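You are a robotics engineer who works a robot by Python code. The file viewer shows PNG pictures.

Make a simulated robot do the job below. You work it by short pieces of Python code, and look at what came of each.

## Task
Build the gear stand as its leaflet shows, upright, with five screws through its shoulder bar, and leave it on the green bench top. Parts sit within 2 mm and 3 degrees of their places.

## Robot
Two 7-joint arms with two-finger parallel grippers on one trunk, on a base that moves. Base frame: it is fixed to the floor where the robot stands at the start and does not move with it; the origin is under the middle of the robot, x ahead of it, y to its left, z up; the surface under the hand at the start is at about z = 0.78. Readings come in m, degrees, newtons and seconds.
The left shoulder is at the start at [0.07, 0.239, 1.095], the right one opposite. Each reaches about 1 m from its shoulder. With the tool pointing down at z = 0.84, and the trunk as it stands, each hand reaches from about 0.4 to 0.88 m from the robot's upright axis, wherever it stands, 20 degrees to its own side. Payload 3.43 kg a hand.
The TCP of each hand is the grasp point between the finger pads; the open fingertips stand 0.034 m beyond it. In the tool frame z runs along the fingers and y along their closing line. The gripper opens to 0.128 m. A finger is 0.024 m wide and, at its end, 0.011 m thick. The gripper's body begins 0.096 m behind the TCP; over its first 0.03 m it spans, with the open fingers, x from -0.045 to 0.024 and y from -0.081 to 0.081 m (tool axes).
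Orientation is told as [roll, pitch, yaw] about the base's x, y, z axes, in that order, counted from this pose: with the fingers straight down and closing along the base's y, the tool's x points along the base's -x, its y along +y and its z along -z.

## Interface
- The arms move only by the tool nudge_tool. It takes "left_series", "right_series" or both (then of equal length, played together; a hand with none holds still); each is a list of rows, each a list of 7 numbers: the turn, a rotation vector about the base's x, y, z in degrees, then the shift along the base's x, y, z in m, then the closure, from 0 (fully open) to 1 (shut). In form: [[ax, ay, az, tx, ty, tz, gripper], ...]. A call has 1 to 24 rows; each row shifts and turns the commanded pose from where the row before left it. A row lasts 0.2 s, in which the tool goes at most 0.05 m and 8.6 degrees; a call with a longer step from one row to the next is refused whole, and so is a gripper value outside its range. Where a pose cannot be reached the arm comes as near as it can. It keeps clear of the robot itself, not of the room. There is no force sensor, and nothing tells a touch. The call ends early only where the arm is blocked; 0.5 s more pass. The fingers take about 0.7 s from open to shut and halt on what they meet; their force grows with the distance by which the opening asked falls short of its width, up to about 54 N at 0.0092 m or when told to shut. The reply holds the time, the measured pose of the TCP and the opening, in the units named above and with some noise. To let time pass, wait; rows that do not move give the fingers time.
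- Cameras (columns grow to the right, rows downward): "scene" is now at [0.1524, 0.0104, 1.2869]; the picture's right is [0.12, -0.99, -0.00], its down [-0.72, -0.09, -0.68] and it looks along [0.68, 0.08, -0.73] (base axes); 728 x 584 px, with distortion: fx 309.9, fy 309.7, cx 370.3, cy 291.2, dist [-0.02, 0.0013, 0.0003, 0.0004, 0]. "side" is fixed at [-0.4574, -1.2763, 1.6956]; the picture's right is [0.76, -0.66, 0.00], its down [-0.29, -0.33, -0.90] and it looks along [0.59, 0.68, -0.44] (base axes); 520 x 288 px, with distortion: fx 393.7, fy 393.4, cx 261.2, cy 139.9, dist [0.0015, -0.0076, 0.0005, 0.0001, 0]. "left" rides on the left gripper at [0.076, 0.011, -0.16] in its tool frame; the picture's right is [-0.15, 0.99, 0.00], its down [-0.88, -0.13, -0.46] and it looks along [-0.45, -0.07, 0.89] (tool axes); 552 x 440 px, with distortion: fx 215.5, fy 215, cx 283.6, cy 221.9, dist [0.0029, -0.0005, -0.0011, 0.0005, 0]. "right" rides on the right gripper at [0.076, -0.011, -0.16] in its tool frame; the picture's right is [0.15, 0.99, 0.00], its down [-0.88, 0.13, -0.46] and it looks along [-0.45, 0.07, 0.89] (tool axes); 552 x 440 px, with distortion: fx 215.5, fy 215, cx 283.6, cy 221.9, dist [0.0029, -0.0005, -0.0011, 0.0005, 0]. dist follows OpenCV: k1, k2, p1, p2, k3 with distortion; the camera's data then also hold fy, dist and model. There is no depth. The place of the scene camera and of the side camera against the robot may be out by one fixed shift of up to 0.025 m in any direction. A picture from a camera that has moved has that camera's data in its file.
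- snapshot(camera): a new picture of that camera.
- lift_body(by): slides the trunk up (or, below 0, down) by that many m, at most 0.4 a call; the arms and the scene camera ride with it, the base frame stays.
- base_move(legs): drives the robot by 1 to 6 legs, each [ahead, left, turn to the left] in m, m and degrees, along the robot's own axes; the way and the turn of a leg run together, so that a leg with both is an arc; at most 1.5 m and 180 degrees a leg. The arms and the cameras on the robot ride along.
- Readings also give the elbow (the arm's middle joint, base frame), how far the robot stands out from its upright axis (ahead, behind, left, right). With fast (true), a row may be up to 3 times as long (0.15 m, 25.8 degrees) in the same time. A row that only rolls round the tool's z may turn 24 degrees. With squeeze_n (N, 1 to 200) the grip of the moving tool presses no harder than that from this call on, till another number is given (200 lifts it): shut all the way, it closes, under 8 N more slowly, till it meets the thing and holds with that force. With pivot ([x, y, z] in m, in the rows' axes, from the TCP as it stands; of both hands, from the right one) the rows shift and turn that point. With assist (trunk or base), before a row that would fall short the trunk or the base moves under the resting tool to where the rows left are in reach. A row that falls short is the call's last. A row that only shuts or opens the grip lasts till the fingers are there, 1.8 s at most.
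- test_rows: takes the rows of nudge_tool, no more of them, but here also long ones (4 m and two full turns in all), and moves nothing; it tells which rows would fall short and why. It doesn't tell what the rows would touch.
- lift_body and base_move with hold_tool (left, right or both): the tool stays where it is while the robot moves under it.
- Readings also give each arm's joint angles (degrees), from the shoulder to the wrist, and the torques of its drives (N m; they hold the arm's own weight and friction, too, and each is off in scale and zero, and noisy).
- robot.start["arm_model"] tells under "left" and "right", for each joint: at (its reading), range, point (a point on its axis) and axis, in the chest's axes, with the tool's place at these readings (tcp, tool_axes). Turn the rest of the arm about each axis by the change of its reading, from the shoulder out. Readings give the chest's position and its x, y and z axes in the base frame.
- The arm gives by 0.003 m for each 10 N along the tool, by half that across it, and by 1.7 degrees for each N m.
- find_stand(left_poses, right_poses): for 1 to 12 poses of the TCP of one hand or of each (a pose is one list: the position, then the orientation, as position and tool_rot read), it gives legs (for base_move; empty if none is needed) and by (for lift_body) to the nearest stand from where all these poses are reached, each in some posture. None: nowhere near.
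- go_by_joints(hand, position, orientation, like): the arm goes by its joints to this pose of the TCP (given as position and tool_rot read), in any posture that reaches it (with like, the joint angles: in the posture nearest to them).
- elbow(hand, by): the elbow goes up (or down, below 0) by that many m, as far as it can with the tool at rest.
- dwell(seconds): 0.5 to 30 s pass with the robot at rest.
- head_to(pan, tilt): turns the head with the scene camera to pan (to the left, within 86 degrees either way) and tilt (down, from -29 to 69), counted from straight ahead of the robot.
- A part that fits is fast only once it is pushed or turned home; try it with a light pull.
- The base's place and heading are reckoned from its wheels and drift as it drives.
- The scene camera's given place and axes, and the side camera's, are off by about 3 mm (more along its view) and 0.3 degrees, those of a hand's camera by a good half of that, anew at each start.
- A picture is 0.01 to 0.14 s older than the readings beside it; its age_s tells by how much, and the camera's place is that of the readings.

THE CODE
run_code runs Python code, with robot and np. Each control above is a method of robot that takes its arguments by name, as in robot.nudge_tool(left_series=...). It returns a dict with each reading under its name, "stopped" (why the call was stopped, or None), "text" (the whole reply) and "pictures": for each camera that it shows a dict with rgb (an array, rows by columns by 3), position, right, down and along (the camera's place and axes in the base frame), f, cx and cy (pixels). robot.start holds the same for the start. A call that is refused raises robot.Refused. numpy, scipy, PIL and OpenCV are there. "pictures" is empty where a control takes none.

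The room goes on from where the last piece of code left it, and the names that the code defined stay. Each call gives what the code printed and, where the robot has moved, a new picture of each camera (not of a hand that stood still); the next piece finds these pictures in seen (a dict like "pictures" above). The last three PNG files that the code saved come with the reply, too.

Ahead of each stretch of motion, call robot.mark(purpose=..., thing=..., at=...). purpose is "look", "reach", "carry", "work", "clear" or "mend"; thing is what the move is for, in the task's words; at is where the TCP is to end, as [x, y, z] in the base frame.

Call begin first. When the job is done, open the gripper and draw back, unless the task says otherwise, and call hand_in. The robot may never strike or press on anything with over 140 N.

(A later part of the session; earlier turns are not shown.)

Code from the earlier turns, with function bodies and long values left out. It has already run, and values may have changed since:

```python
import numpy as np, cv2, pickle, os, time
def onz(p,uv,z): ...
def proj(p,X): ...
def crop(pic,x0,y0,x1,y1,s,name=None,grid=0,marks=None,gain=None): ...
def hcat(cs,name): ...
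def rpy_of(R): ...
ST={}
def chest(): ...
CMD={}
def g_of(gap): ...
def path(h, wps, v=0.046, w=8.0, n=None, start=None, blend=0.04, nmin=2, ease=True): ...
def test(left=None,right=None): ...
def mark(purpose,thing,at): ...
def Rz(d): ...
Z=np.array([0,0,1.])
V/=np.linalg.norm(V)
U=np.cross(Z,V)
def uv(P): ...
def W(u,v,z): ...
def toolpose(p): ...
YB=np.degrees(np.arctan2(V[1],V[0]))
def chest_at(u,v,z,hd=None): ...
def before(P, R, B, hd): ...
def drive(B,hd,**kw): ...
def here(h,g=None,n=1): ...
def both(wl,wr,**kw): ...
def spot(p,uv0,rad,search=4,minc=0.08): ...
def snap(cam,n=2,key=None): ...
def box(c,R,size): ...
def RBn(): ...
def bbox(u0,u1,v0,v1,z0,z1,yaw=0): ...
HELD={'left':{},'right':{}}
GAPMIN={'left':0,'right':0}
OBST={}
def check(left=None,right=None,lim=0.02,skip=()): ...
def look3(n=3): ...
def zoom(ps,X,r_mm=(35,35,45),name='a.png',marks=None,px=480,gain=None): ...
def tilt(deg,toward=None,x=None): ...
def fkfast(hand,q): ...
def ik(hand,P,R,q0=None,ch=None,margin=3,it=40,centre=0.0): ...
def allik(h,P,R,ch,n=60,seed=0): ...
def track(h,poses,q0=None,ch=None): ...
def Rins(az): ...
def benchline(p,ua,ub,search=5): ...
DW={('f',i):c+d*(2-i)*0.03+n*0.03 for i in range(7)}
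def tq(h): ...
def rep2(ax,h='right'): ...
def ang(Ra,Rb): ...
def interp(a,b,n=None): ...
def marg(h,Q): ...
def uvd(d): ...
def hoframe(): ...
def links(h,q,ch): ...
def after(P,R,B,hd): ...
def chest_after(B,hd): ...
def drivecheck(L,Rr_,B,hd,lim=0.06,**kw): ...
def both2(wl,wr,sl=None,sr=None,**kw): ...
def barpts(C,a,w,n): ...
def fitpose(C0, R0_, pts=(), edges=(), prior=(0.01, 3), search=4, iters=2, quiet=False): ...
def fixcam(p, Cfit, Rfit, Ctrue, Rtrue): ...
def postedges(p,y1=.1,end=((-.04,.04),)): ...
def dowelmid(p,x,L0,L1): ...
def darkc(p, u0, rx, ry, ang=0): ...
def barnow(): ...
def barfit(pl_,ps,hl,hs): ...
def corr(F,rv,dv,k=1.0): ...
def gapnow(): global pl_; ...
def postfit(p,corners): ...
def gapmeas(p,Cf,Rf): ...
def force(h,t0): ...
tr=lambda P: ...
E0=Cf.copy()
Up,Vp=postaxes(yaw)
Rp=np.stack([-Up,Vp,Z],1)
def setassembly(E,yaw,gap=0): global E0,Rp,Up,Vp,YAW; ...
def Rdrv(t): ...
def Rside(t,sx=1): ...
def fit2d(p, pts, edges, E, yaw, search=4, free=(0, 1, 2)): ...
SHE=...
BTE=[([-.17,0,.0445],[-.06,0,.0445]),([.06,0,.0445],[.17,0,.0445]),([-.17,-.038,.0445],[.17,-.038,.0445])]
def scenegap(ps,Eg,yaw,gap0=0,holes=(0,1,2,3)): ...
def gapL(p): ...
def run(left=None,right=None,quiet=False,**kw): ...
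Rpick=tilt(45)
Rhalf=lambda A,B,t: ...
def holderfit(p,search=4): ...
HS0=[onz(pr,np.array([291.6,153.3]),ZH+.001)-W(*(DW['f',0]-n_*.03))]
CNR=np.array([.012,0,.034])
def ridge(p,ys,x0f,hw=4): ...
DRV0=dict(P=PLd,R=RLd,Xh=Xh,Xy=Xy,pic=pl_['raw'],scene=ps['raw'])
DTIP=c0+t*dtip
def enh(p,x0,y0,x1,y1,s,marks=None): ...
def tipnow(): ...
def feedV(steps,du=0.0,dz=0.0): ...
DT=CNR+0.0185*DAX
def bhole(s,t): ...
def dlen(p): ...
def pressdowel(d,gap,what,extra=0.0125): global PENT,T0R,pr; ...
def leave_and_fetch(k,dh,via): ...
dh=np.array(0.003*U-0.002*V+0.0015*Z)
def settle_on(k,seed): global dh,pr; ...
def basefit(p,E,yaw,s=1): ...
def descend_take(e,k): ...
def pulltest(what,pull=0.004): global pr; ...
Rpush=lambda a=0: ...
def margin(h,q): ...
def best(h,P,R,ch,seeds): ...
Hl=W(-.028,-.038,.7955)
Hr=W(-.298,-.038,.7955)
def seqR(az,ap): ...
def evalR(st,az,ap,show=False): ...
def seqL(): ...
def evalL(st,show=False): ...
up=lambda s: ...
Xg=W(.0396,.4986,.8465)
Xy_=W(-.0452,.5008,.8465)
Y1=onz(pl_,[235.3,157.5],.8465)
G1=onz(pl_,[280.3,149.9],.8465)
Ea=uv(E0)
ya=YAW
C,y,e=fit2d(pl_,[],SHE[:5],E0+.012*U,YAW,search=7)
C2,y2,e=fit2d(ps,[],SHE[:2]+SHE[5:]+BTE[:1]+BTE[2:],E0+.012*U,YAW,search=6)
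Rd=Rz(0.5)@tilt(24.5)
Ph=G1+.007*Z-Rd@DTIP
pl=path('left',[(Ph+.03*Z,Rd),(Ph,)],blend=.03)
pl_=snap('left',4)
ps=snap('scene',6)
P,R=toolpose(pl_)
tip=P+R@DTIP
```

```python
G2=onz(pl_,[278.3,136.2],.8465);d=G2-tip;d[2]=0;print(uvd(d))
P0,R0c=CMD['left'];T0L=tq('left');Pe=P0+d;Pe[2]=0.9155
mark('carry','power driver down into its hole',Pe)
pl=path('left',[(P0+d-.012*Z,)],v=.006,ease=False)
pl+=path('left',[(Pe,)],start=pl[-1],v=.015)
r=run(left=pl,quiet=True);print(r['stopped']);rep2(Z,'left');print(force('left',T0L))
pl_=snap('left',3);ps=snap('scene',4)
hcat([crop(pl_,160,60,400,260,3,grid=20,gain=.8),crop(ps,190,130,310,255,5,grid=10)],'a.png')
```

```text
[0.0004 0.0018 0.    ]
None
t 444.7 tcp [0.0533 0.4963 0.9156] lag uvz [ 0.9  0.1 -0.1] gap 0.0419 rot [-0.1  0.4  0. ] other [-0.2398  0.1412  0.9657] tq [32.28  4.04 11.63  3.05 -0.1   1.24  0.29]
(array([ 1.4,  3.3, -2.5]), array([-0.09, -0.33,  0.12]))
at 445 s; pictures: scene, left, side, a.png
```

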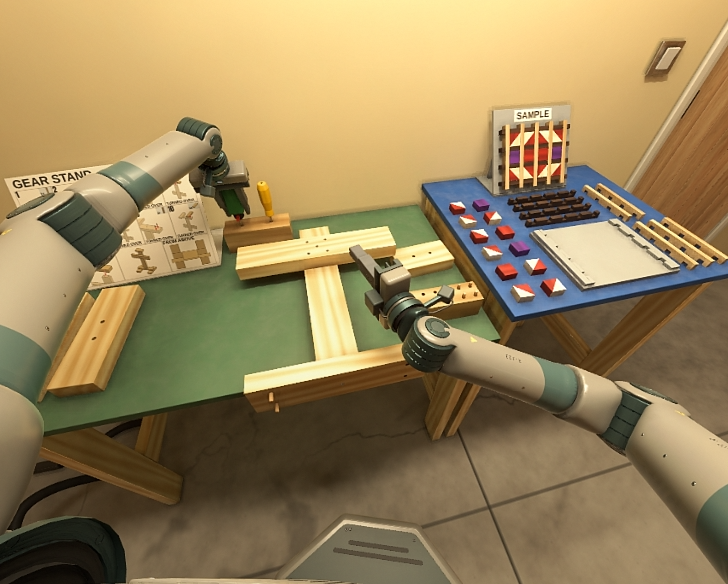

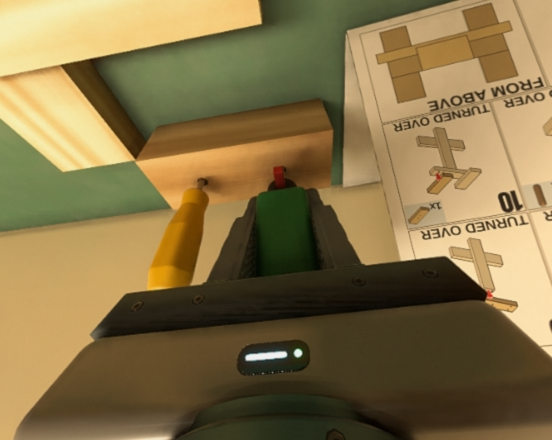

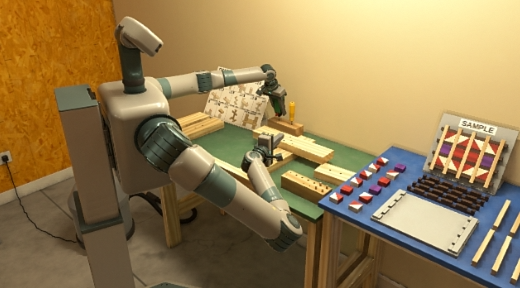

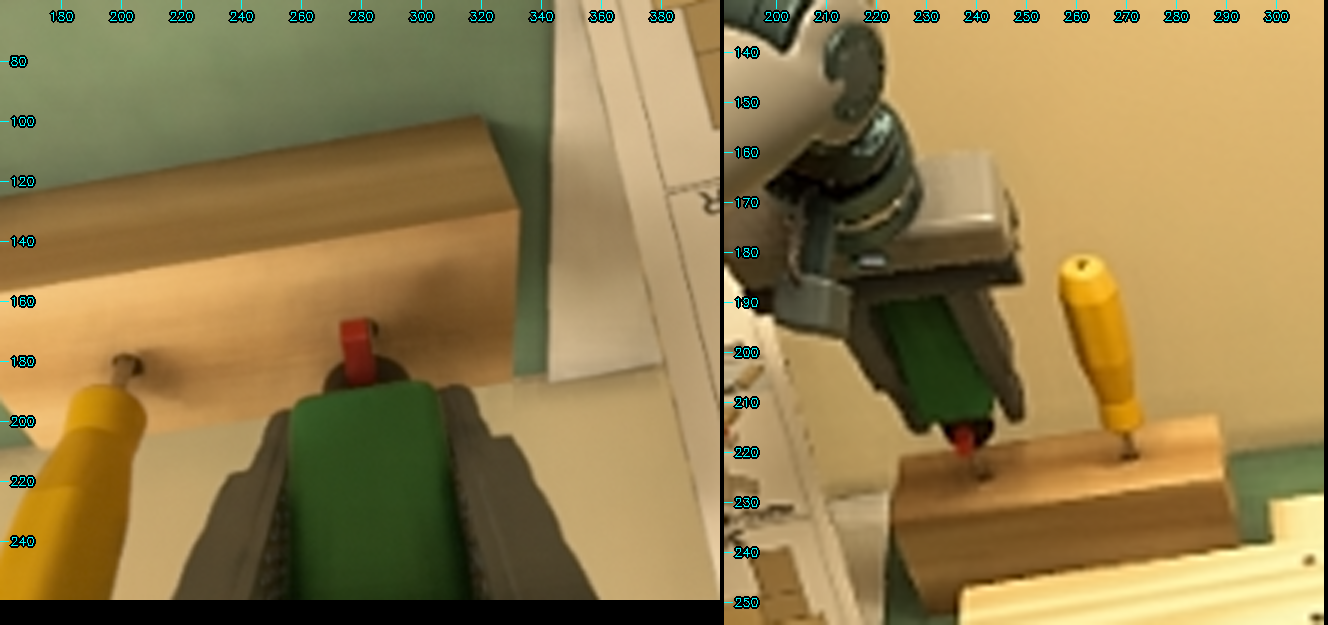

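```python
HELD['left'].clear();GAPMIN['left']=0
OBST['driver']=bbox(.054-.023,.054+.023,.4995-.03,.4995+.023,.8465,.99)
RA=Rz(-2.2)@tilt(60);VA=Rz(-2.2)@V
FA=W(.363,.202,.7955)
OBST['footA']=box(FA,Rz(-2.2)@RBn(),[.089,.28,.038]);OBST['footB']=box(W(.4857,.203,.7955),Rz(-2.2)@RBn(),[.089,.28,.038])
gA=FA+.0125*Z-.063*VA
P0,R0c=CMD['left'];g7=g_of(.068);gF=g_of(.108)
s=(P0-.001*Z,R0c,g7)
pl=[(P0-.001*Z,R0c,1),s]+path('left',[(P0-.06*R0c[:,2]-.03*V,R0c,g7),(W(.14,.31,.98),tilt(28),g7),(gA+.085*Z+.005*VA,Rz(-2.2)@tilt(42),gF)],start=s)
check(left=pl);test(left=pl)
pl2=path('left',[(gA+.04*Z-.005*VA,Rz(-2.2)@tilt(57)),(gA,RA)],start=pl[-1]);check(left=pl2)
track('left',pl+pl2);
```

```text
rows 16 near: l.tip-1/driver -23@0, l.fin-1/driver -23@0, l.fin+1/driver -23@0, l.tip+1/driver -23@0, l.fin-1/yellow 15@1, l.body/driver 16@0
every row is in reach
rows 5 near: l.tip-1/bench 4@4, l.tip+1/bench 4@4, l.fin+1/footB 7@3, l.tip-1/footA 9@2, l.tip+1/footA 10@2, l.fin-1/footA 10@3, l.fin+1/footA 10@3, l.tip+1/footB 13@2
left max err 0.0002 at 18 end [  95.  103. -144.  115.  -36.  -34.  123.] min [  55.   36. -144.   47.  -36.  -80.   30.] max [ 95. 107. -69. 121.  63. -28. 123.] step 23.0
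at 445 s; pictures: scene, side
```

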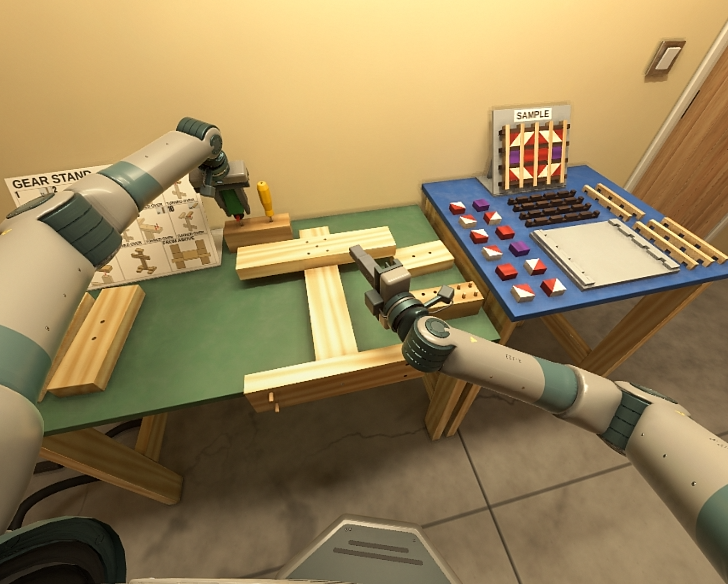

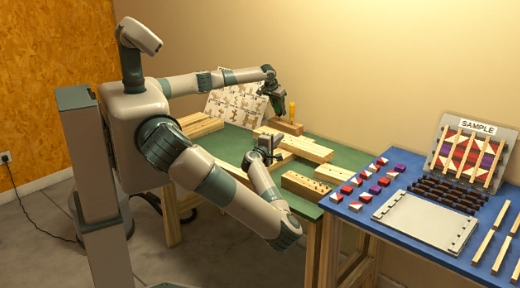

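```python
test(left=pl+pl2)
q=np.array(ST['left_joint angles']);ch=chest()
for c in(0.0,0.02,0.1):
    q=np.array(ST['left_joint angles']);Q=[]
    for p in pl+pl2:
        q,e=ik('left',p[0],p[1],q,ch,margin=3,it=30,centre=c);Q.append(q)
    print(c,np.round(Q[::3]).astype(int).tolist(),q.round(0),links('left',q,ch))
print(allik('left',gA,RA,ch).round(0))
```

```text
every row is in reach
0.0 [[78, 36, -71, 47, 63, -70, 30], [78, 43, -71, 62, 62, -76, 38], [75, 61, -70, 94, 62, -80, 51], [67, 80, -70, 113, 59, -70, 56], [57, 98, -78, 121, 48, -45, 61], [56, 107, -89, 121, 34, -30, 69], [85, 106, -128, 119, -20, -30, 109]] [  95.  103. -144.  115.  -36.  -34.  123.] [[0.51, -0.26, 1.17], [0.37, -0.07, 0.93]]
0.02 [[78, 36, -71, 47, 63, -70, 30], [78, 43, -71, 62, 62, -76, 38], [75, 61, -70, 94, 62, -80, 51], [67, 80, -70, 113, 59, -70, 56], [57, 98, -78, 121, 48, -45, 61], [56, 107, -89, 121, 34, -30, 69], [85, 106, -128, 119, -20, -30, 109]] [  95.  103. -144.  115.  -36.  -34.  123.] [[0.51, -0.26, 1.17], [0.37, -0.07, 0.93]]
0.1 [[78, 36, -71, 47, 63, -70, 30], [78, 43, -71, 62, 62, -76, 38], [75, 61, -70, 94, 62, -80, 51], [67, 80, -70, 113, 59, -70, 56], [57, 98, -78, 121, 48, -45, 61], [56, 107, -89, 121, 34, -30, 69], [85, 106, -128, 119, -20, -30, 109]] [  95.  103. -144.  115.  -36.  -34.  123.] [[0.51, -0.26, 1.17], [0.37, -0.07, 0.93]]
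[[ -36.   37.   36.  115.   38.  -36.   11.]
 [  95.  103. -144.  115.  -36.  -34.  123.]
 [ -35.   36.   37.  115.   39.  -37.    9.]
 [ -35.   36.   37.  115.   39.  -37.    9.]
 [ -62.   64.   28.  115.  -15.  -26.   90.]
 [ -47.   50.   30.  115. -161.   27. -137.]
 [  17.   97.  -79.  115.  -44.  -45.  143.]
 [ -42.   44.   33.  115. -150.   30. -154.]
 [ -53.   55.   29.  115.    7.  -25.   60.]
 [ -24.   25.   44.  115.   46.  -49.  -10.]
 [  -2.   98.  -62.  115.  135.   47.  -34.]
 [ -55.   58.   28.  115.    1.  -25.   69.]
 [ -62.   64.   28.  115.  -14.  -26.   89.]
 [ -39.   41.   34.  115.   34.  -33.   19.]
 [ -55.   58.   28.  115.   -0.  -25.   70.]
 [  30.   97.  -90.  115.  136.   44.  -39.]
 [ -14.   99.  -52.  115.  -46.  -49.  149.]
 [ -37.   37.   36.  115. -142.   36. -168.]
 [ -35.   36.   37.  115.   39.  -37.    9.]
 [ -15.   99.  -52.  115.  134.   49.  -31.]
 [ -61.   63.   28.  115.  -12.  -26.   86.]
 [ -50.   52.   29.  115.   13.  -26.   51.]
 [  30.   97.  -90.  115.  -44.  -44.  141.]
 [ -23.   24.   45.  115. -134.   50.  168.]
 [  67.   98. -123.  115.  139.   39.  -46.]
 [  38.   97.  -97.  115.  137.   43.  -40.]
 [ -49.  109.  -30.  115.  -47.  -60.  162.]
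 [ -47.   50.   30.  115. -161.   27. -137.]
 [ 144.  143. -144.  115. -142.   36. -168.]
 [ -23.   23.   46.  115.   46.  -51.  -13.]
 [ -27.  101.  -42.  115.  134.   52.  -28.]
 [ -39.   40.   35.  115.   35.  -33.   17.]
 [ -44.   46.   32.  115.   26.  -29.   33.]
 [  22.   97.  -83.  115.  -44.  -44.  143.]
 [ -30.  102.  -40.  115.  -46.  -52.  153.]
 [  85.  101. -137.  115.  -39.  -36.  128.]
 [ -44.   46.   32.  115. -154.   29. -147.]
 [  -9.   98.  -56.  115.  -45.  -48.  148.]]
at 445 s; pictures: scene, side
```

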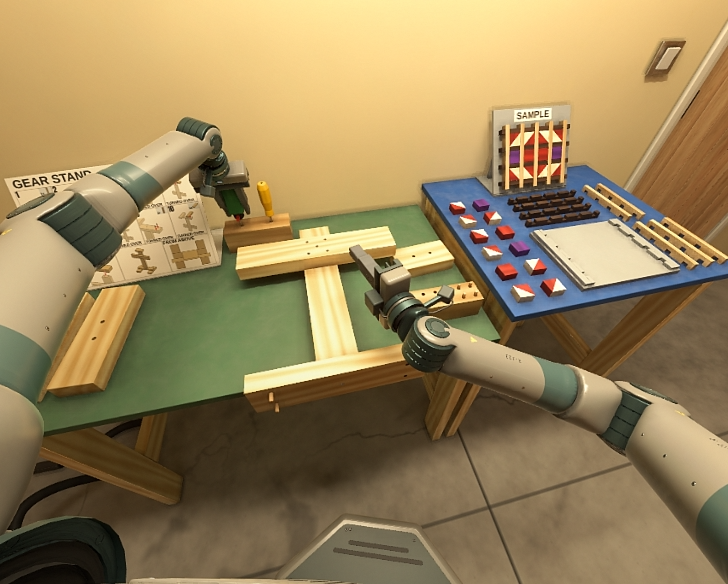

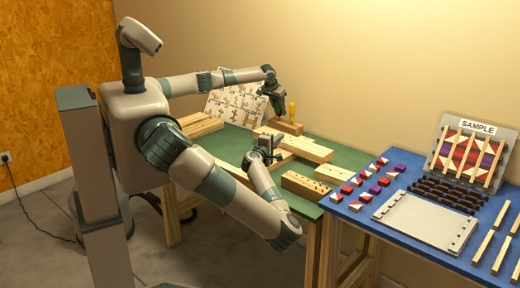

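```python
ql=np.array([75,61,-70,94,62,-80,51.]);q0=np.array(ST['right_joint angles'])
def evalL(st,show=False,upto=99):
    ch=chest_at(st[0],st[1],st[3],YB+st[2]);S=seqL()[:upto]
    p_,r_=fkfast('left',ql)[:2];cur=(ch[0]+ch[1]@p_,ch[1]@r_);q=ql.copy();out=[];tot=0;Q=[]
    for n,P,R in S:
        for p in interp(cur,(P,R)):
            qn,e=ik('left',p[0],p[1],q,ch,margin=3,it=15);tot+=np.abs(qn-q).max();q=qn;Q.append(q)
        cur=(P,R);out.append((n,round(margin('left',q)),round(e*1e3)))
        if show: print(n,q.round(0),round(e*1e3,1),links('left',q,ch))
    Q=np.array(Q);return min(o[1] for o in out),max(o[2] for o in out),round(tot),'j2max',round(Q[:,1].max()),[o for o in out if o[1]<12 or o[2]>1]
def seqR(az,ap):
    Ri=Rins(az);Rp_=Rpush(ap)
    pk=W(*DW['n',5])+dh-Rpick@CNR
    return [('v',W(-.08,-.16,.9),Rp_),('pushL0',Hl-.038*V-.06*V-Rp_@[0,0,.034],Rp_),('pushL',Hl-.038*V-Rp_@[0,0,.034],Rp_),('v',W(-.1,-.16,.86),Rp_),
     ('via',W(-.35,-.07,.93),Rhalf(Rp_,Rpick,.6)),('pick+',pk+.06*Z,Rpick),('pick',pk,Rpick),('pick+',pk+.06*Z,Rpick),('via',W(-.42,-.1,.9),Rhalf(Rpick,Ri,.5)),
     ('insLo',Hr-.024*Z-.006*V-Ri@DT,Ri),('insUp',Hr+.024*Z-.006*V-Ri@DT,Ri),('pushR0',Hr-.098*V-Rp_@[0,0,.034],Rp_),('pushR',Hr-.038*V-Rp_@[0,0,.034],Rp_)]
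for st in[(-.07,-.65,-20,1.2),(-.05,-.64,-15,1.2),(-.08,-.63,-12,1.2),(-.1,-.62,-8,1.2),(-.12,-.62,-5,1.2),(-.08,-.66,0,1.2),(-.13,-.64,-12,1.2)]:
    print(st,'L',evalL(st));print('    R',evalR(st,80,10))
```

```text
(-0.07, -0.65, -20, 1.2) L (5, 0, 681, 'j2max', 97, [('placeL', 11, 0), ('up', 5, 0), ('via', 7, 0), ('placeR0', 11, 0), ('placeR', 10, 0)])
    R (19, 0, 346, [])
(-0.05, -0.64, -15, 1.2) L (5, 0, 597, 'j2max', 90, [('placeL', 11, 0), ('up', 5, 0), ('via', 9, 0), ('placeR0', 11, 0), ('placeR', 11, 0)])
    R (14, 0, 346, [])
(-0.08, -0.63, -12, 1.2) L (5, 0, 586, 'j2max', 88, [('placeL', 11, 0), ('up', 5, 0), ('via', 9, 0)])
    R (10, 0, 345, [('via', 10, 0)])
(-0.1, -0.62, -8, 1.2) L (5, 0, 556, 'j2max', 84, [('placeL', 11, 0), ('up', 5, 0), ('via', 10, 0)])
    R (6, 0, 347, [('via', 6, 0)])
(-0.12, -0.62, -5, 1.2) L (5, 0, 534, 'j2max', 80, [('placeL', 11, 0), ('up', 5, 0), ('placeR', 11, 0)])
    R (5, 0, 348, [('via', 5, 0), ('via', 9, 0)])
(-0.08, -0.66, 0, 1.2) L (3, 73, 585, 'j2max', 65, [('placeL0', 9, 0), ('placeL', 8, 0), ('up', 3, 0), ('placeR0', 3, 49), ('placeR', 3, 73)])
    R (7, 0, 340, [('via', 7, 0)])
(-0.13, -0.64, -12, 1.2) L (6, 0, 607, 'j2max', 89, [('up', 6, 0), ('via', 11, 0)])
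    R (12, 0, 341, [])
at 445 s; pictures: none, as the robot has not moved
```

```python
BF=W(-.07,-.635,0);HF=YB-14
Hov=(gA+.10*Z-.012*VA,Rz(-2.2)@tilt(40));Lpre=before(Hov[0],Hov[1],BF,HF);print(uv(Lpre[0]))
pl=[(P0-.001*Z,R0c,1),s]+path('left',[(P0-.06*R0c[:,2]-.035*V,R0c,g7),(W(.11,.37,.96),tilt(28),g7),(Lpre[0],Lpre[1],gF)],start=s)
check(left=pl,lim=.04);test(left=pl);drivecheck(pl[-1],here('right')[0],BF,HF)
track('left',pl);
```

```text
[0.2485 0.3247 0.908 ]
rows 12 near: l.tip-1/driver -23@0, l.fin-1/driver -23@0, l.fin+1/driver -23@0, l.tip+1/driver -23@0, l.fin-1/yellow 15@1, l.body/driver 16@0, l.fin+1/leaf 20@1, l.tip-1/yellow 21@1, l.aux/driver 22@0, l.tip+1/leaf 23@4, l.tip+1/block 32@0, l.tip-1/block 32@0, l.body/yellow 34@0
every row is in reach
rows 12 near: l.tip+1/footA 60@1, l.tip-1/footA 60@7, l.tip+1/footB 60@7
left max err 0.0001 at 0 end [ 59.  80. -72. 100.  55. -47.  45.] min [ 59.  36. -72.  47.  55. -79.  30.] max [ 78.  80. -70. 100.  63. -47.  49.] step 11.0
at 445 s; pictures: scene, side
```

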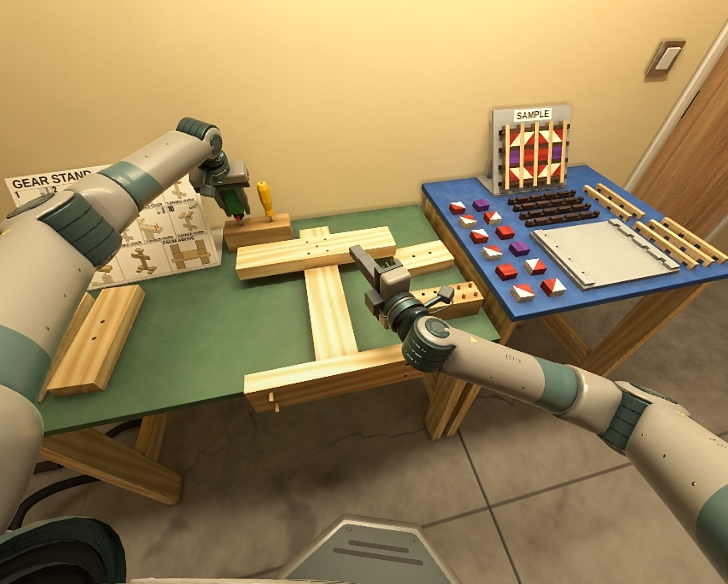

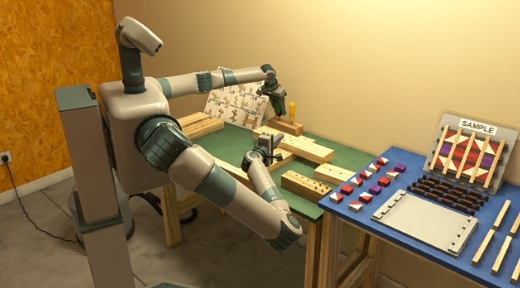

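```python
mark('clear','power driver',pl[-1][0])
r=run(left=pl,quiet=True);print(r['stopped'],ST['left_joint angles'])
psY=snap('scene',3)
mark('reach','first foot',Hov[0])
drive(BF,HF)
pr,pl_,ps=look3(4)
```

```text
None [57.9, 80.4, -69.8, 100.7, 55.3, -47.5, 44.6]
left [0.4846 0.3933 0.9074] [0.0, -39.9, 4.1] gap 0.108 err mm [0. 0. 0.] deg [0. 0. 0.] q [57.8, 80.3, -69.8, 100.7, 55.2, -47.4, 44.6]
right [ 0.4008 -0.1193  0.9645] [-89.7, 0.1, 117.1] gap 0.0001 err mm [0. 0. 0.] deg [0. 0. 0.] q [43.0, 22.6, -73.4, 116.7, -28.8, -49.2, -18.4]
t 451.1 chest [-0.2215, -0.125, 1.2004] base [-0.2284, -0.1225, -7.6]
base uv [-0.0663 -0.6373  0.    ]
at 451 s; pictures: scene, right, left, side
```

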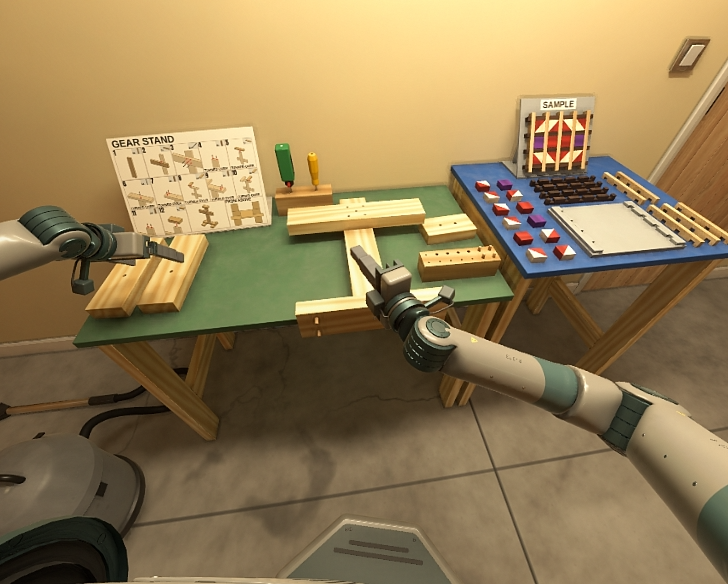

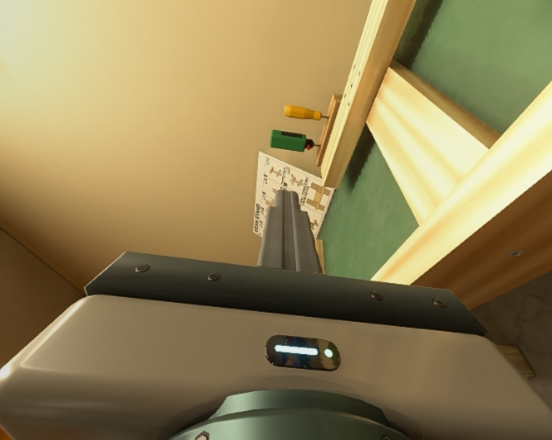

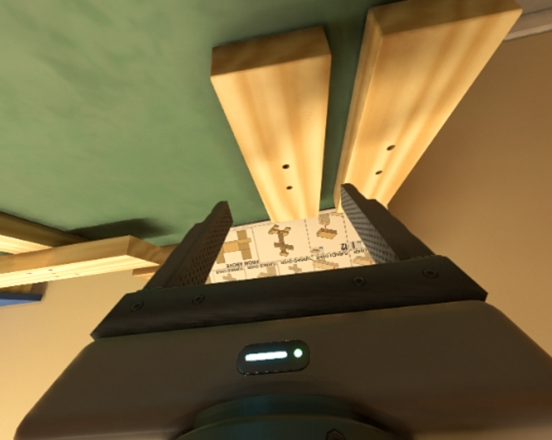

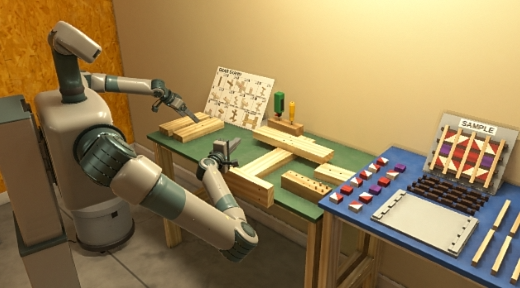

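```python
ZT=.8145
hs={}
for n,u0,rx,ry in[('A1',(285.6,166.7),3.2,2.4),('A2',(289.3,187.6),2.6,1.6),('B1',(390.5,147.6),3.8,2.4),('B2',(379,172.2),3,1.6)]:
    c=darkc(pl_,u0,rx,ry,-15);hs[n]=c;print(n,c.round(2),uv(onz(pl_,c,ZT)).round(4))
def footedges(L=.14):
    return [([-.0445,-L+.01,.019],[-.0445,L-.03,.019]),([.0445,-L+.01,.019],[.0445,L-.03,.019]),([-.038,-L,.019],[.038,-L,.019]),([-.038,-L,-.019],[.038,-L,-.019])]
FH=np.array([[0,-.024,.019],[0,.024,.019]])
FF={}
for k in'AB':
    a,b=onz(pl_,hs[k+'1'],ZT),onz(pl_,hs[k+'2'],ZT);c=(a+b)/2-.019*Z;yw=np.degrees(np.arctan2((b-a)@U,(b-a)@V))
    Rf=Rz(yw)@np.stack([-U,V,Z],1)
    Cf,Rf=fitpose(c,Rf,pts=[(pl_,FH[0],hs[k+'1']),(pl_,FH[1],hs[k+'2'])],edges=[(pl_,)+e for e in footedges()[:3]],search=5)
    print(k,uv(Cf).round(4),np.degrees(np.arctan2(Rf[:,1]@U,Rf[:,1]@V)).round(2),uvd(Rf[:,2]).round(3));FF[k]=(Cf,Rf)
cs=lambda C,R:np.array([C+R@[x*.0445,y*.14,z*.019] for x in(-1,1) for y in(-1,1) for z in(-1,1)]+[C+R@m for m in FH])
crop(pl_,190,0,540,240,3,'a.png',grid=20,marks=proj(pl_,np.vstack([cs(*FF['A']),cs(*FF['B'])])),gain=.8)
print(benchline(ps,.05,.5))
C2,y2,e=fit2d(ps,[],SHE[:2]+SHE[3:5]+SHE[5:6]+BTE[:1],E0,YAW,search=6);print('scene',uv(C2),y2,e,'was',uv(E0),YAW)
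HS0[0]=np.zeros(3)
crop(ps,270,180,530,350,4,'b.png',grid=20,marks=proj(ps,np.array([bhole(1,1),bhole(1,-1)]+[W(*DW[k]) for k in DW])))
```

```text
A1 [285.4  166.16] [0.3648 0.1795 0.8145]
A2 [288.85 187.29] [0.3624 0.2271 0.8145]
B1 [390.29 147.26] [0.4864 0.18   0.8145]
B2 [378.35 172.08] [0.4844 0.2273 0.8145]
fit shift(body) mm [-0.2  1.7 -1.2] turn(body) deg [-0.01  0.32  0.17] pts [[0.0, -0.0], [0.1, -0.0]] edges [(14, -0.09), (14, -0.1), (14, -0.02)]
A [0.3637 0.205  0.7943] -2.7 [-0.006 -0.     1.   ]
fit shift(body) mm [-0.5  0.7 -0.5] turn(body) deg [-0.22  0.18  0.07] pts [[0.1, -0.0], [0.0, 0.1]] edges [(14, -0.08), (13, -0.1), (14, 0.03)]
B [0.4859 0.2044 0.795 ] -2.45 [-0.003  0.004  1.   ]
scene bench edge v at u=0 -0.003 ang 0.37 40 8.244672357646075e-05
(np.float64(-0.002987808129393964), np.float64(0.36831660739239613))
scene [-0.1584 -0.002   0.7955] 0.6633371939031271 0.31567364046187696 was [-0.158   0.0021  0.7955] 0.77595826955592
at 451 s; pictures: a.png, b.png
```

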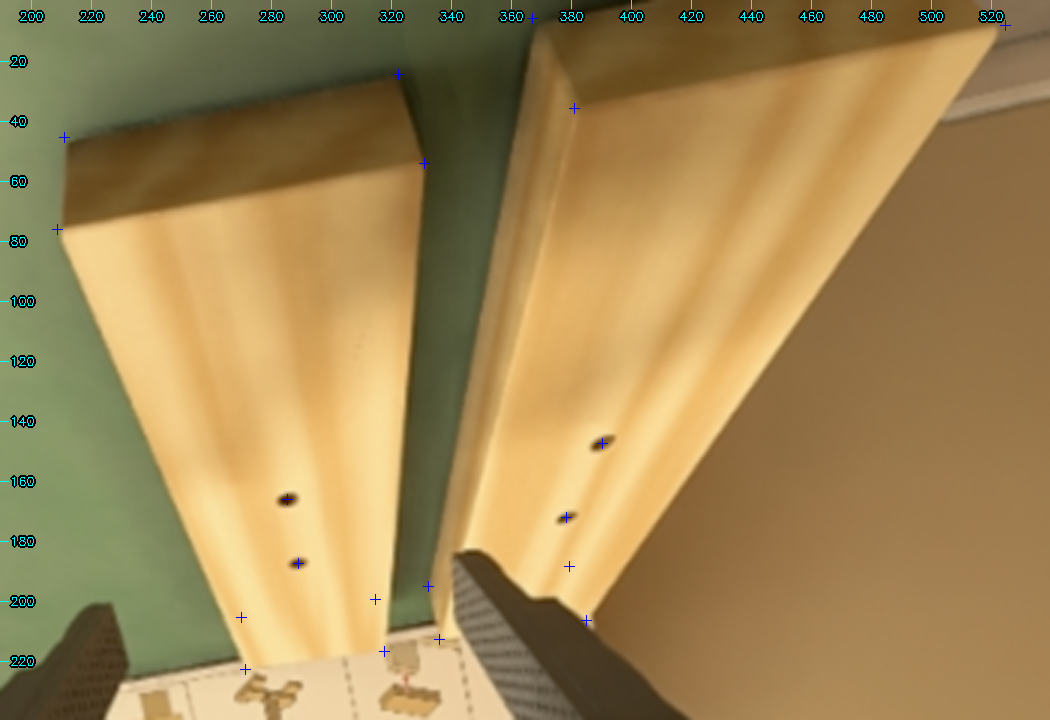

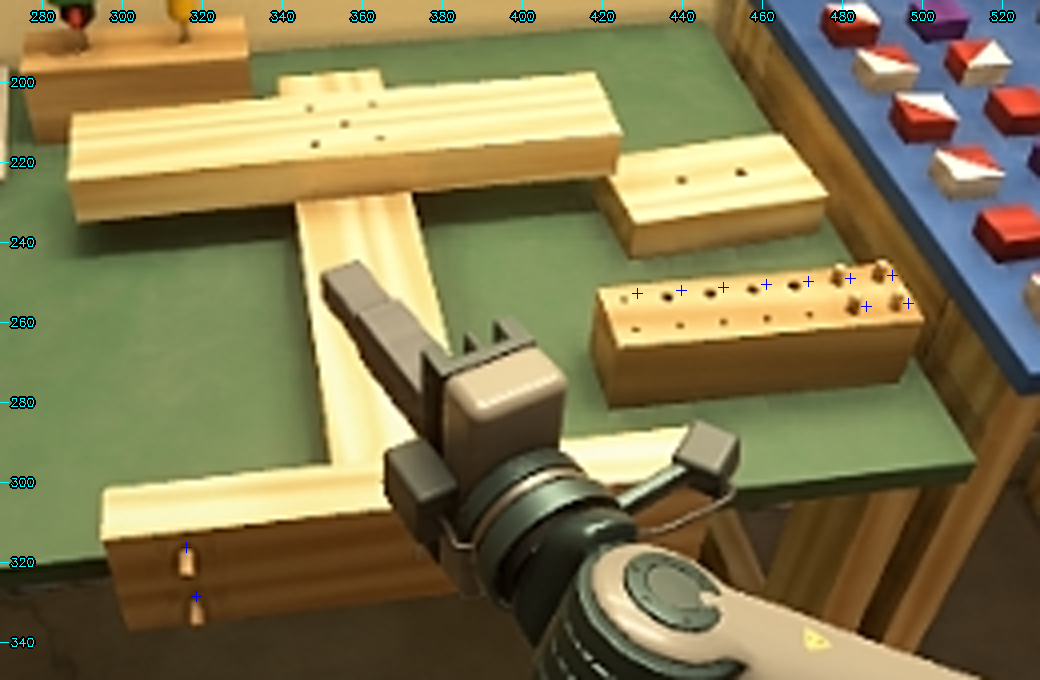

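```python
setassembly(W(-.160,.002,.7955),0.7)
for t in(1,-1): OBST['bd%d'%(1 if t<0 else 2)]=box(bhole(1,t)-.008*V,RBn(),[.008,.017,.008])
for k in'AB':
    Cf,Rf=FF[k];yw=np.degrees(np.arctan2(Rf[:,1]@U,Rf[:,1]@V))
    a,b=onz(pl_,hs[k+'1'],ZT),onz(pl_,hs[k+'2'],ZT);c=(a+b)/2-.019*Z
    FF[k]=(c,Rz(yw)@RBn()@np.diag([-1,1,1]),yw);OBST['foot'+k]=box(c,FF[k][1],[.089,.28,.038]);print(uv(c),yw,np.linalg.det(FF[k][1]))
print(np.linalg.det(RBn()))
cA,RfA,ywA=FF['A'];RA=Rz(ywA)@tilt(60);VA=RfA[:,1];gA=cA+.0125*Z-.064*VA
Rq=Rz(YAW)@Rpush(10);CL=E0+.135*Up-.038*Vp
Pw=CL-.112*Vp+.002*Z-Rq@[0,0,.034]
pp=both([(gA+.04*Z-.005*VA,Rz(ywA)@tilt(57)),(gA,RA)],[(W(-.09,-.13,.93),Rq),(Pw,Rq)])
check(**pp);test(**pp);track('right',pp['right']);track('left',pp['left']);
```

```text
[0.3636 0.2033 0.7955] -2.7045698262395437 -1.0000000000000002
[0.4854 0.2036 0.7955] -2.4499899316951157 -1.0000000000000002
1.0
rows 9 near: l.tip+1/bench 4@8, l.tip-1/bench 4@8, l.fin+1/footB 6@6, l.tip+1/footA 9@5, l.fin+1/footA 9@6, l.tip-1/footA 10@6, l.fin-1/footA 10@6, l.tip+1/footB 12@6
every row is in reach
right max err 0.0002 at 8 end [ 16.  11. -86. 107. -70. -63.  -7.] min [ 16.  11. -86. 107. -70. -66. -22.] max [ 41.  22. -74. 123. -31. -51.  -7.] step 7.0
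left max err 0.0001 at 8 end [ 34.  75. -65.  95.  -4. -28.  94.] min [ 34.  75. -71.  95.  -4. -46.  46.] max [ 57.  80. -65. 101.  54. -28.  94.] step 10.0
at 451 s; pictures: scene, side
```

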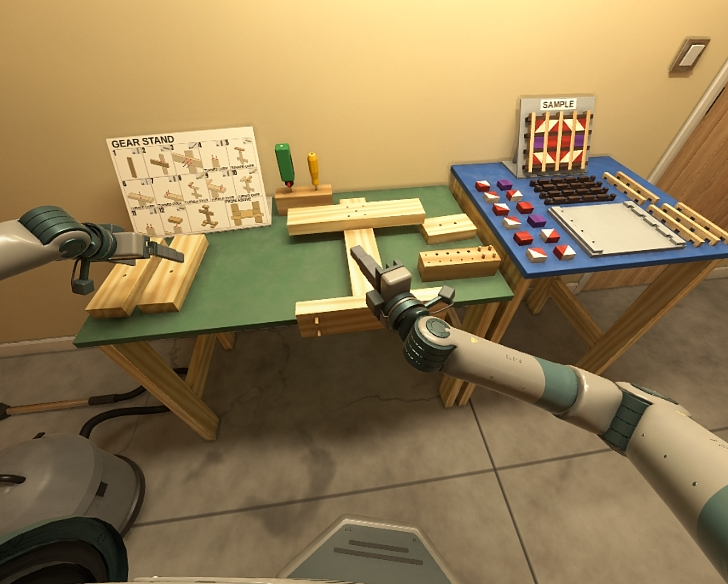

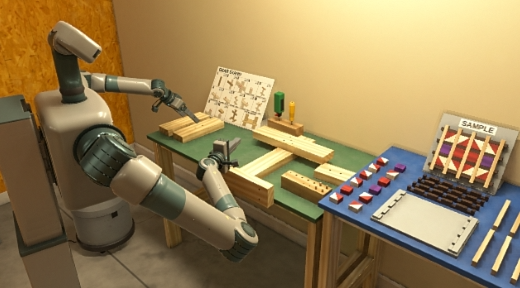

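```python
for k in'AB':
    c,_,yw=FF[k];FF[k]=(c,Rz(yw)@RBn(),yw);OBST['foot'+k]=box(c,FF[k][1],[.089,.28,.038])
cA,RfA,ywA=FF['A'];gA=cA+.0133*Z-.064*VA
pp=both([(gA+.04*Z-.005*VA,Rz(ywA)@tilt(57),g_of(.106)),(gA,RA)],[(W(-.09,-.13,.93),Rq),(Pw,Rq)])
mark('reach','first foot',gA)
r=run(**pp,quiet=True);print(r['stopped'],ST['left_joint angles'],ST['right_joint angles']);rep2(Z,'left')
pr,pl_,ps=look3(4)
crop(pl_,120,60,440,330,3,'a.png',grid=20,marks=proj(pl_,cs(cA,RfA)),gain=.9)
cb=np.array([E0+Rp@[x*.18,y,z*.0445] for x in(-1,1) for y in(0,-.038) for z in(-1,1)]+[bhole(1,t)-d*Vp for t in(1,-1) for d in(0,.0167)])
crop(pr,190,60,400,220,5,'b.png',grid=10,marks=proj(pr,cb),gain=.8)
```

```text
None [32.6, 75.5, -63.4, 95.9, -4.6, -28.6, 93.4] [16.5, 11.6, -86.5, 107.1, -70.1, -63.7, -6.8]
t 453.3 tcp [0.3667 0.1375 0.809 ] lag uvz [-0.1  1.9 -0.2] gap 0.1071 rot [ 0.   0.1 -0.2] other [-0.0341 -0.1839  0.7976] tq [12.92 21.26 12.8   2.72 -0.23  0.08  0.21]
at 453 s; pictures: scene, right, left, side, a.png, b.png
```

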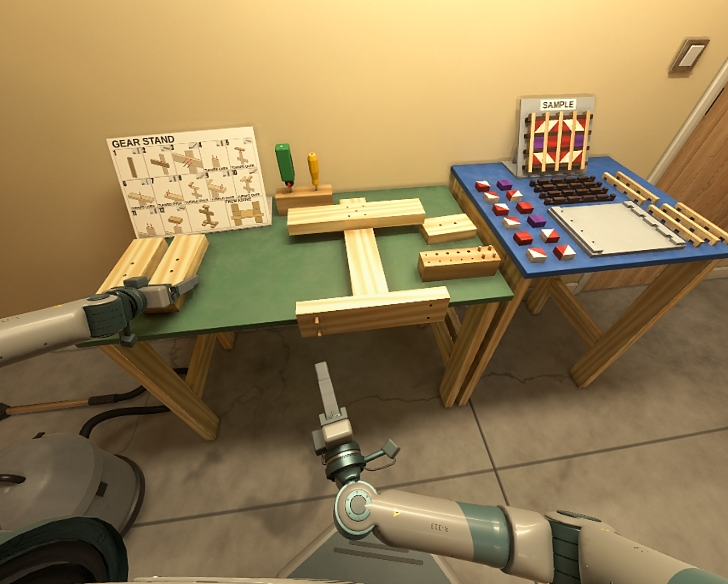

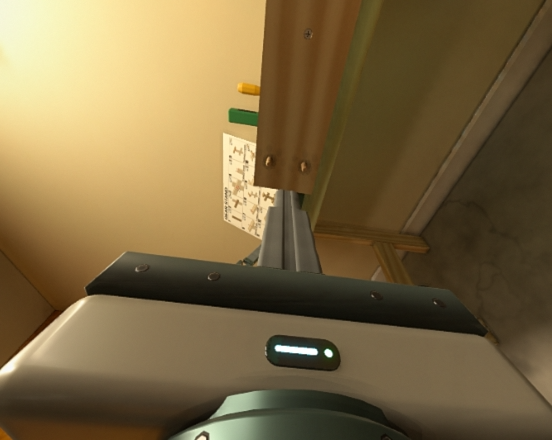

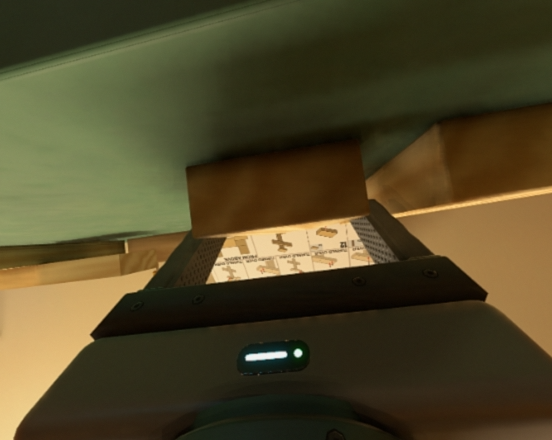

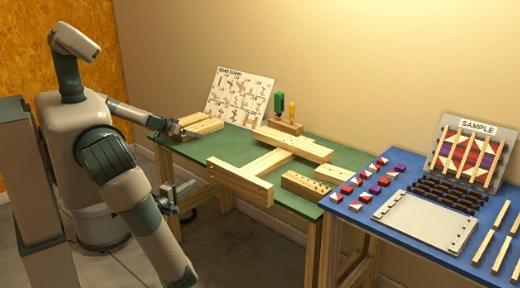

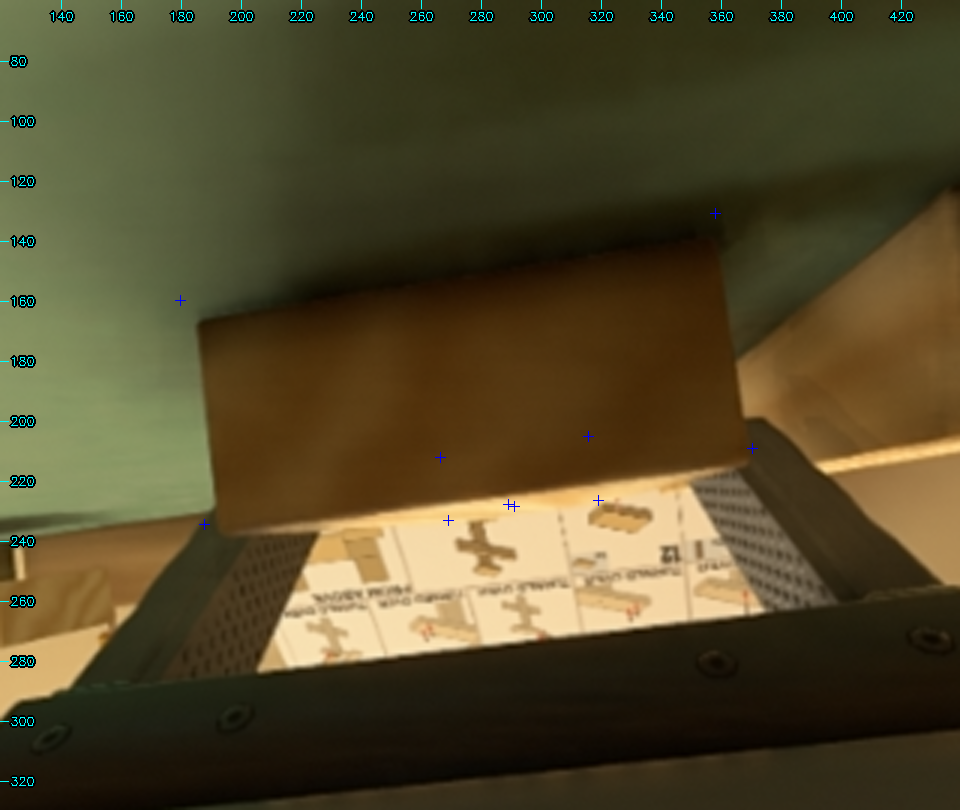

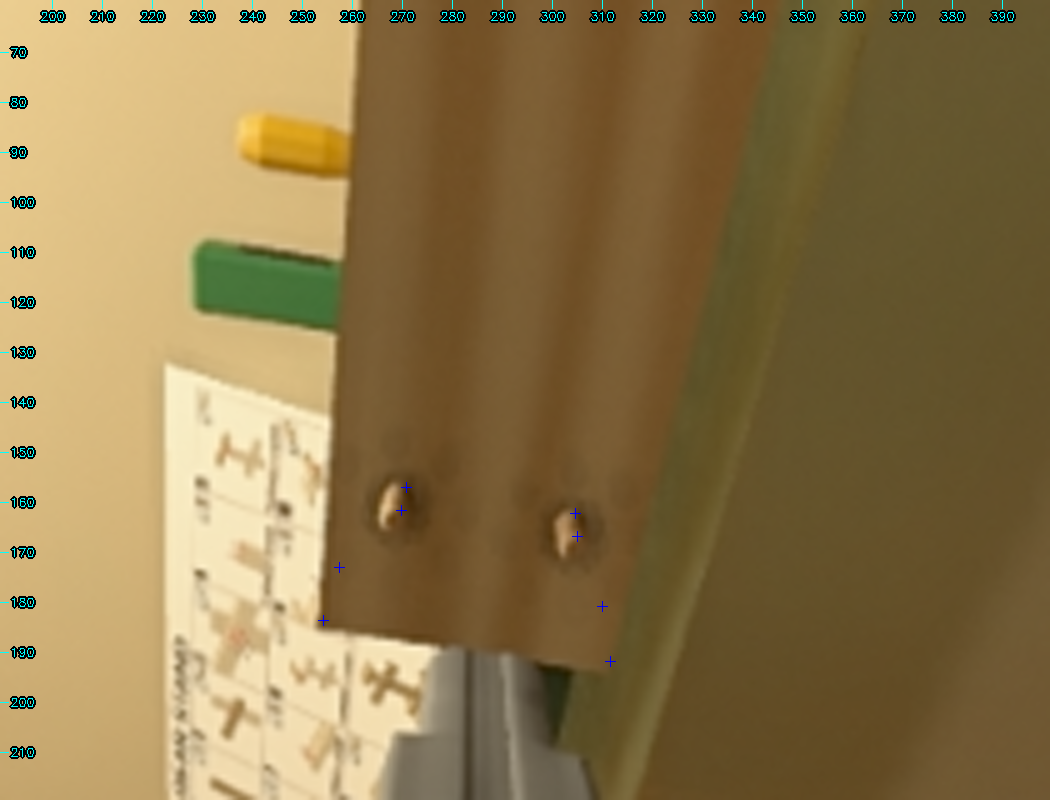

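```python
P0,R0c=CMD['left']
run(left=[(P0+.002*VA,R0c,g_of(.098)),(P0+.002*VA,R0c,1)],quiet=True);print(ST['left_finger_gap'])
pl_=snap('left',5);prA=snap('right',6);psA=snap('scene',6)
ENDE=[([-.04,-.14,.019],[.04,-.14,.019]),([-.04,-.14,-.019],[.04,-.14,-.019]),([-.0445,-.14,-.015],[-.0445,-.14,.015]),([.0445,-.14,-.015],[.0445,-.14,.015])]
Cf,Rf=fitpose(cA+.003*VA+.001*Z,RfA,edges=[(pl_,)+e for e in ENDE],prior=(0.01,.3),search=6,iters=3)
print(uv(Cf),uv(cA))
crop(pl_,160,110,400,260,4,'a.png',grid=20,marks=proj(pl_,cs(Cf,Rf)),gain=1.5)
```

```text
0.0886
fit shift(body) mm [2.3 1.8 1. ] turn(body) deg [0.01 0.01 0.02] pts [] edges [(14, 0.13), (2, -0.12), (8, -0.0), (14, 0.01)]
[0.3611 0.208  0.7975] [0.3636 0.2033 0.7955]
at 454 s; pictures: scene, left, side, a.png
```

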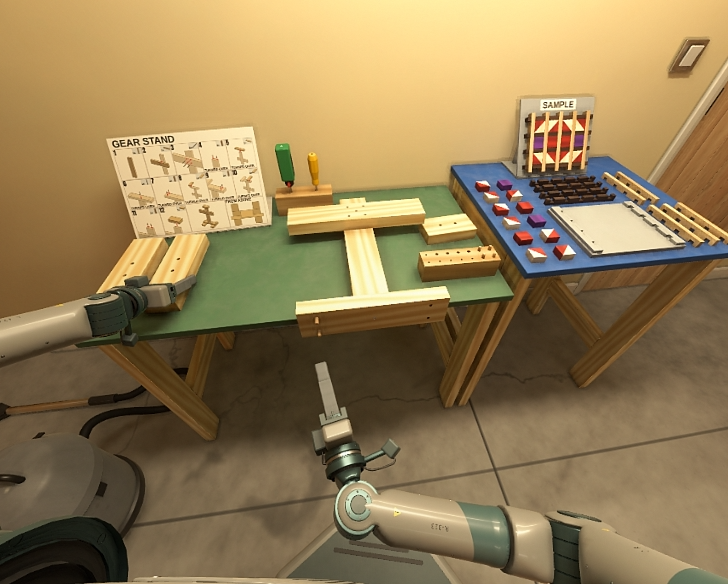

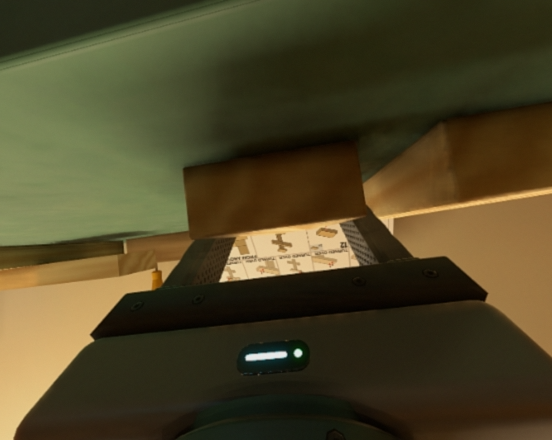

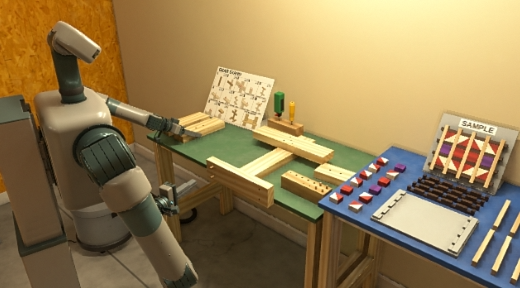

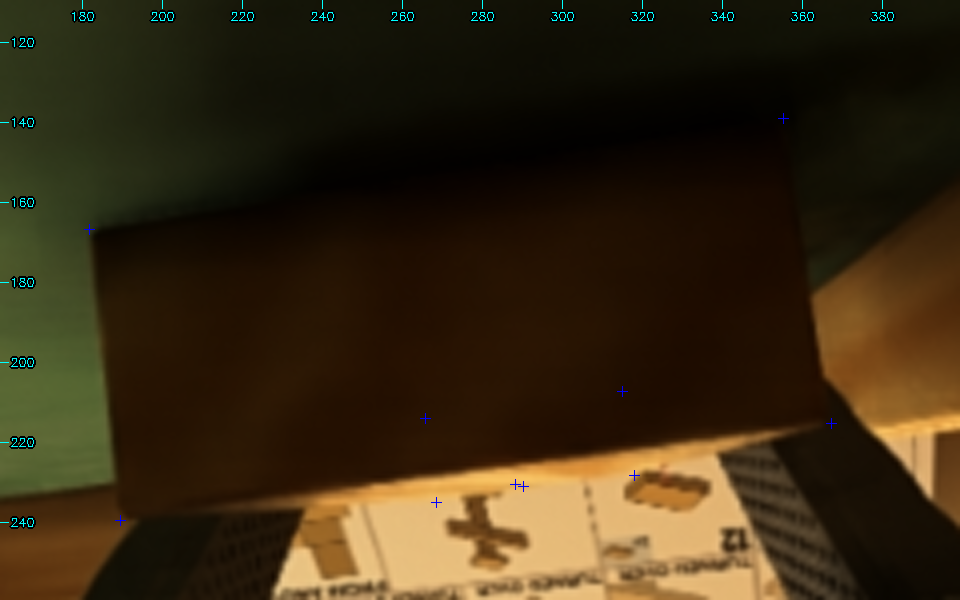

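```python
Cf=W(.3617,.2062,.7972);Pl,Rl=toolpose(pl_)
FT=(Rl.T@(Cf-Pl),Rl.T@RfA);print('foot in tool',FT[0].round(4))
OBST.pop('footA');GAPMIN['left']=.089
HELD['left']['foot']=(FT[0],FT[1],np.array([.0445,.14,.019]))
FACE=[([-.17,-.038,.0445],[-.03,-.038,.0445]),([-.17,-.038,-.0445],[-.03,-.038,-.0445]),([-.18,-.038,-.04],[-.18,-.038,.04])]
sc=spot(prA,proj(prA,E0-.038*Vp),4,5);print(sc,proj(prA,E0-.038*Vp))
Cb,Rb_=fitpose(E0,Rp,edges=[(prA,)+e for e in FACE],prior=(.004,.3),search=4)
print('right cam base',uv(Cb),uv(E0))
SE=[([-.17,-.038,.0445],[.17,-.038,.0445]),([-.17,0,.0445],[-.06,0,.0445]),([.06,0,.0445],[.17,0,.0445]),([-.18,-.033,.0445],[-.18,-.005,.0445]),([.18,-.033,.0445],[.18,-.005,.0445]),([-.17,-.038,-.0445],[.17,-.038,-.0445]),([-.18,-.038,-.04],[-.18,-.038,.04]),([.18,-.038,-.04],[.18,-.038,.04])]
Cs,Rs=fitpose(E0,Rp,edges=[(psA,)+e for e in SE+SHE],prior=(.01,1),search=4);print('scene base',uv(Cs))
def footpose(s,gap,dz=0,du=0):
    Rt=np.stack([-Up,-Z,Vp],1);C=E0+(s*.135+du)*Up-(.038+gap+.019)*Vp+dz*Z;R=Rt@FT[1].T;return C-R@FT[0],R
Ph,Rh=footpose(1,.027,.002);print(uv(Ph),rpy_of(Rh))
P0,R0c=CMD['left']
pl=path('left',[(P0+.05*Z,),(W(.27,.03,.97),Rhalf(R0c,Rh,.3)),(W(.13,-.08,.95),Rhalf(R0c,Rh,.8)),(Ph+.06*U+.01*Z-.003*V,Rh),(Ph,Rh)],v=.04,w=6)
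check(left=pl,lim=.03);test(left=pl);track('left',pl);
```

```text
foot in tool [-0.024   0.      0.0623]
[307.0812  33.0309] [309.8612  34.5388]
fit shift(body) mm [-0.7 -2.6  3.7] turn(body) deg [-0.02  0.08  0.04] pts [] edges [(14, -0.02), (1, 0.19), (13, 0.02)]
right cam base [-0.1593 -0.0006  0.7992] [-0.16    0.002   0.7955]
fit shift(body) mm [-1.7 -5.1  0.3] turn(body) deg [ 0.22  0.19 -0.02] pts [] edges [(14, 0.06), (14, -0.09), (14, -0.0), (14, 0.05), (14, 0.03), (14, 0.11), (14, -0.06), (12, 0.06), (14, 0.03), (14, -0.02), (14, -0.07), (14, 0.12), (14, -0.15), (14, -0.08), (14, 0.03)]
scene base [-0.1584 -0.0032  0.7958]
[-0.026  -0.073   0.8634] [ 0.0291 30.2411  7.2268]
rows 20 near: l.foot/bench -21@12, l.foot/bd1 9@17, l.tip+1/bench 10@0, l.tip-1/bench 10@0, l.foot/bd2 10@19, l.foot/basebar 11@15, l.fin+1/footB 15@0, l.tip+1/footB 21@0, l.body/footB 25@0, l.tip-1/bd2 26@18, l.fin+1/bench 29@0, l.fin-1/bench 29@0
every row is in reach
left max err 0.0001 at 3 end [  65.   33.  -71.   89.   98. -106.   71.] min [  35.   33.  -71.   89.   -1. -106.   58.] max [ 69.  83. -63. 123.  99. -29.  91.] step 13.0
at 454 s; pictures: scene, side
```

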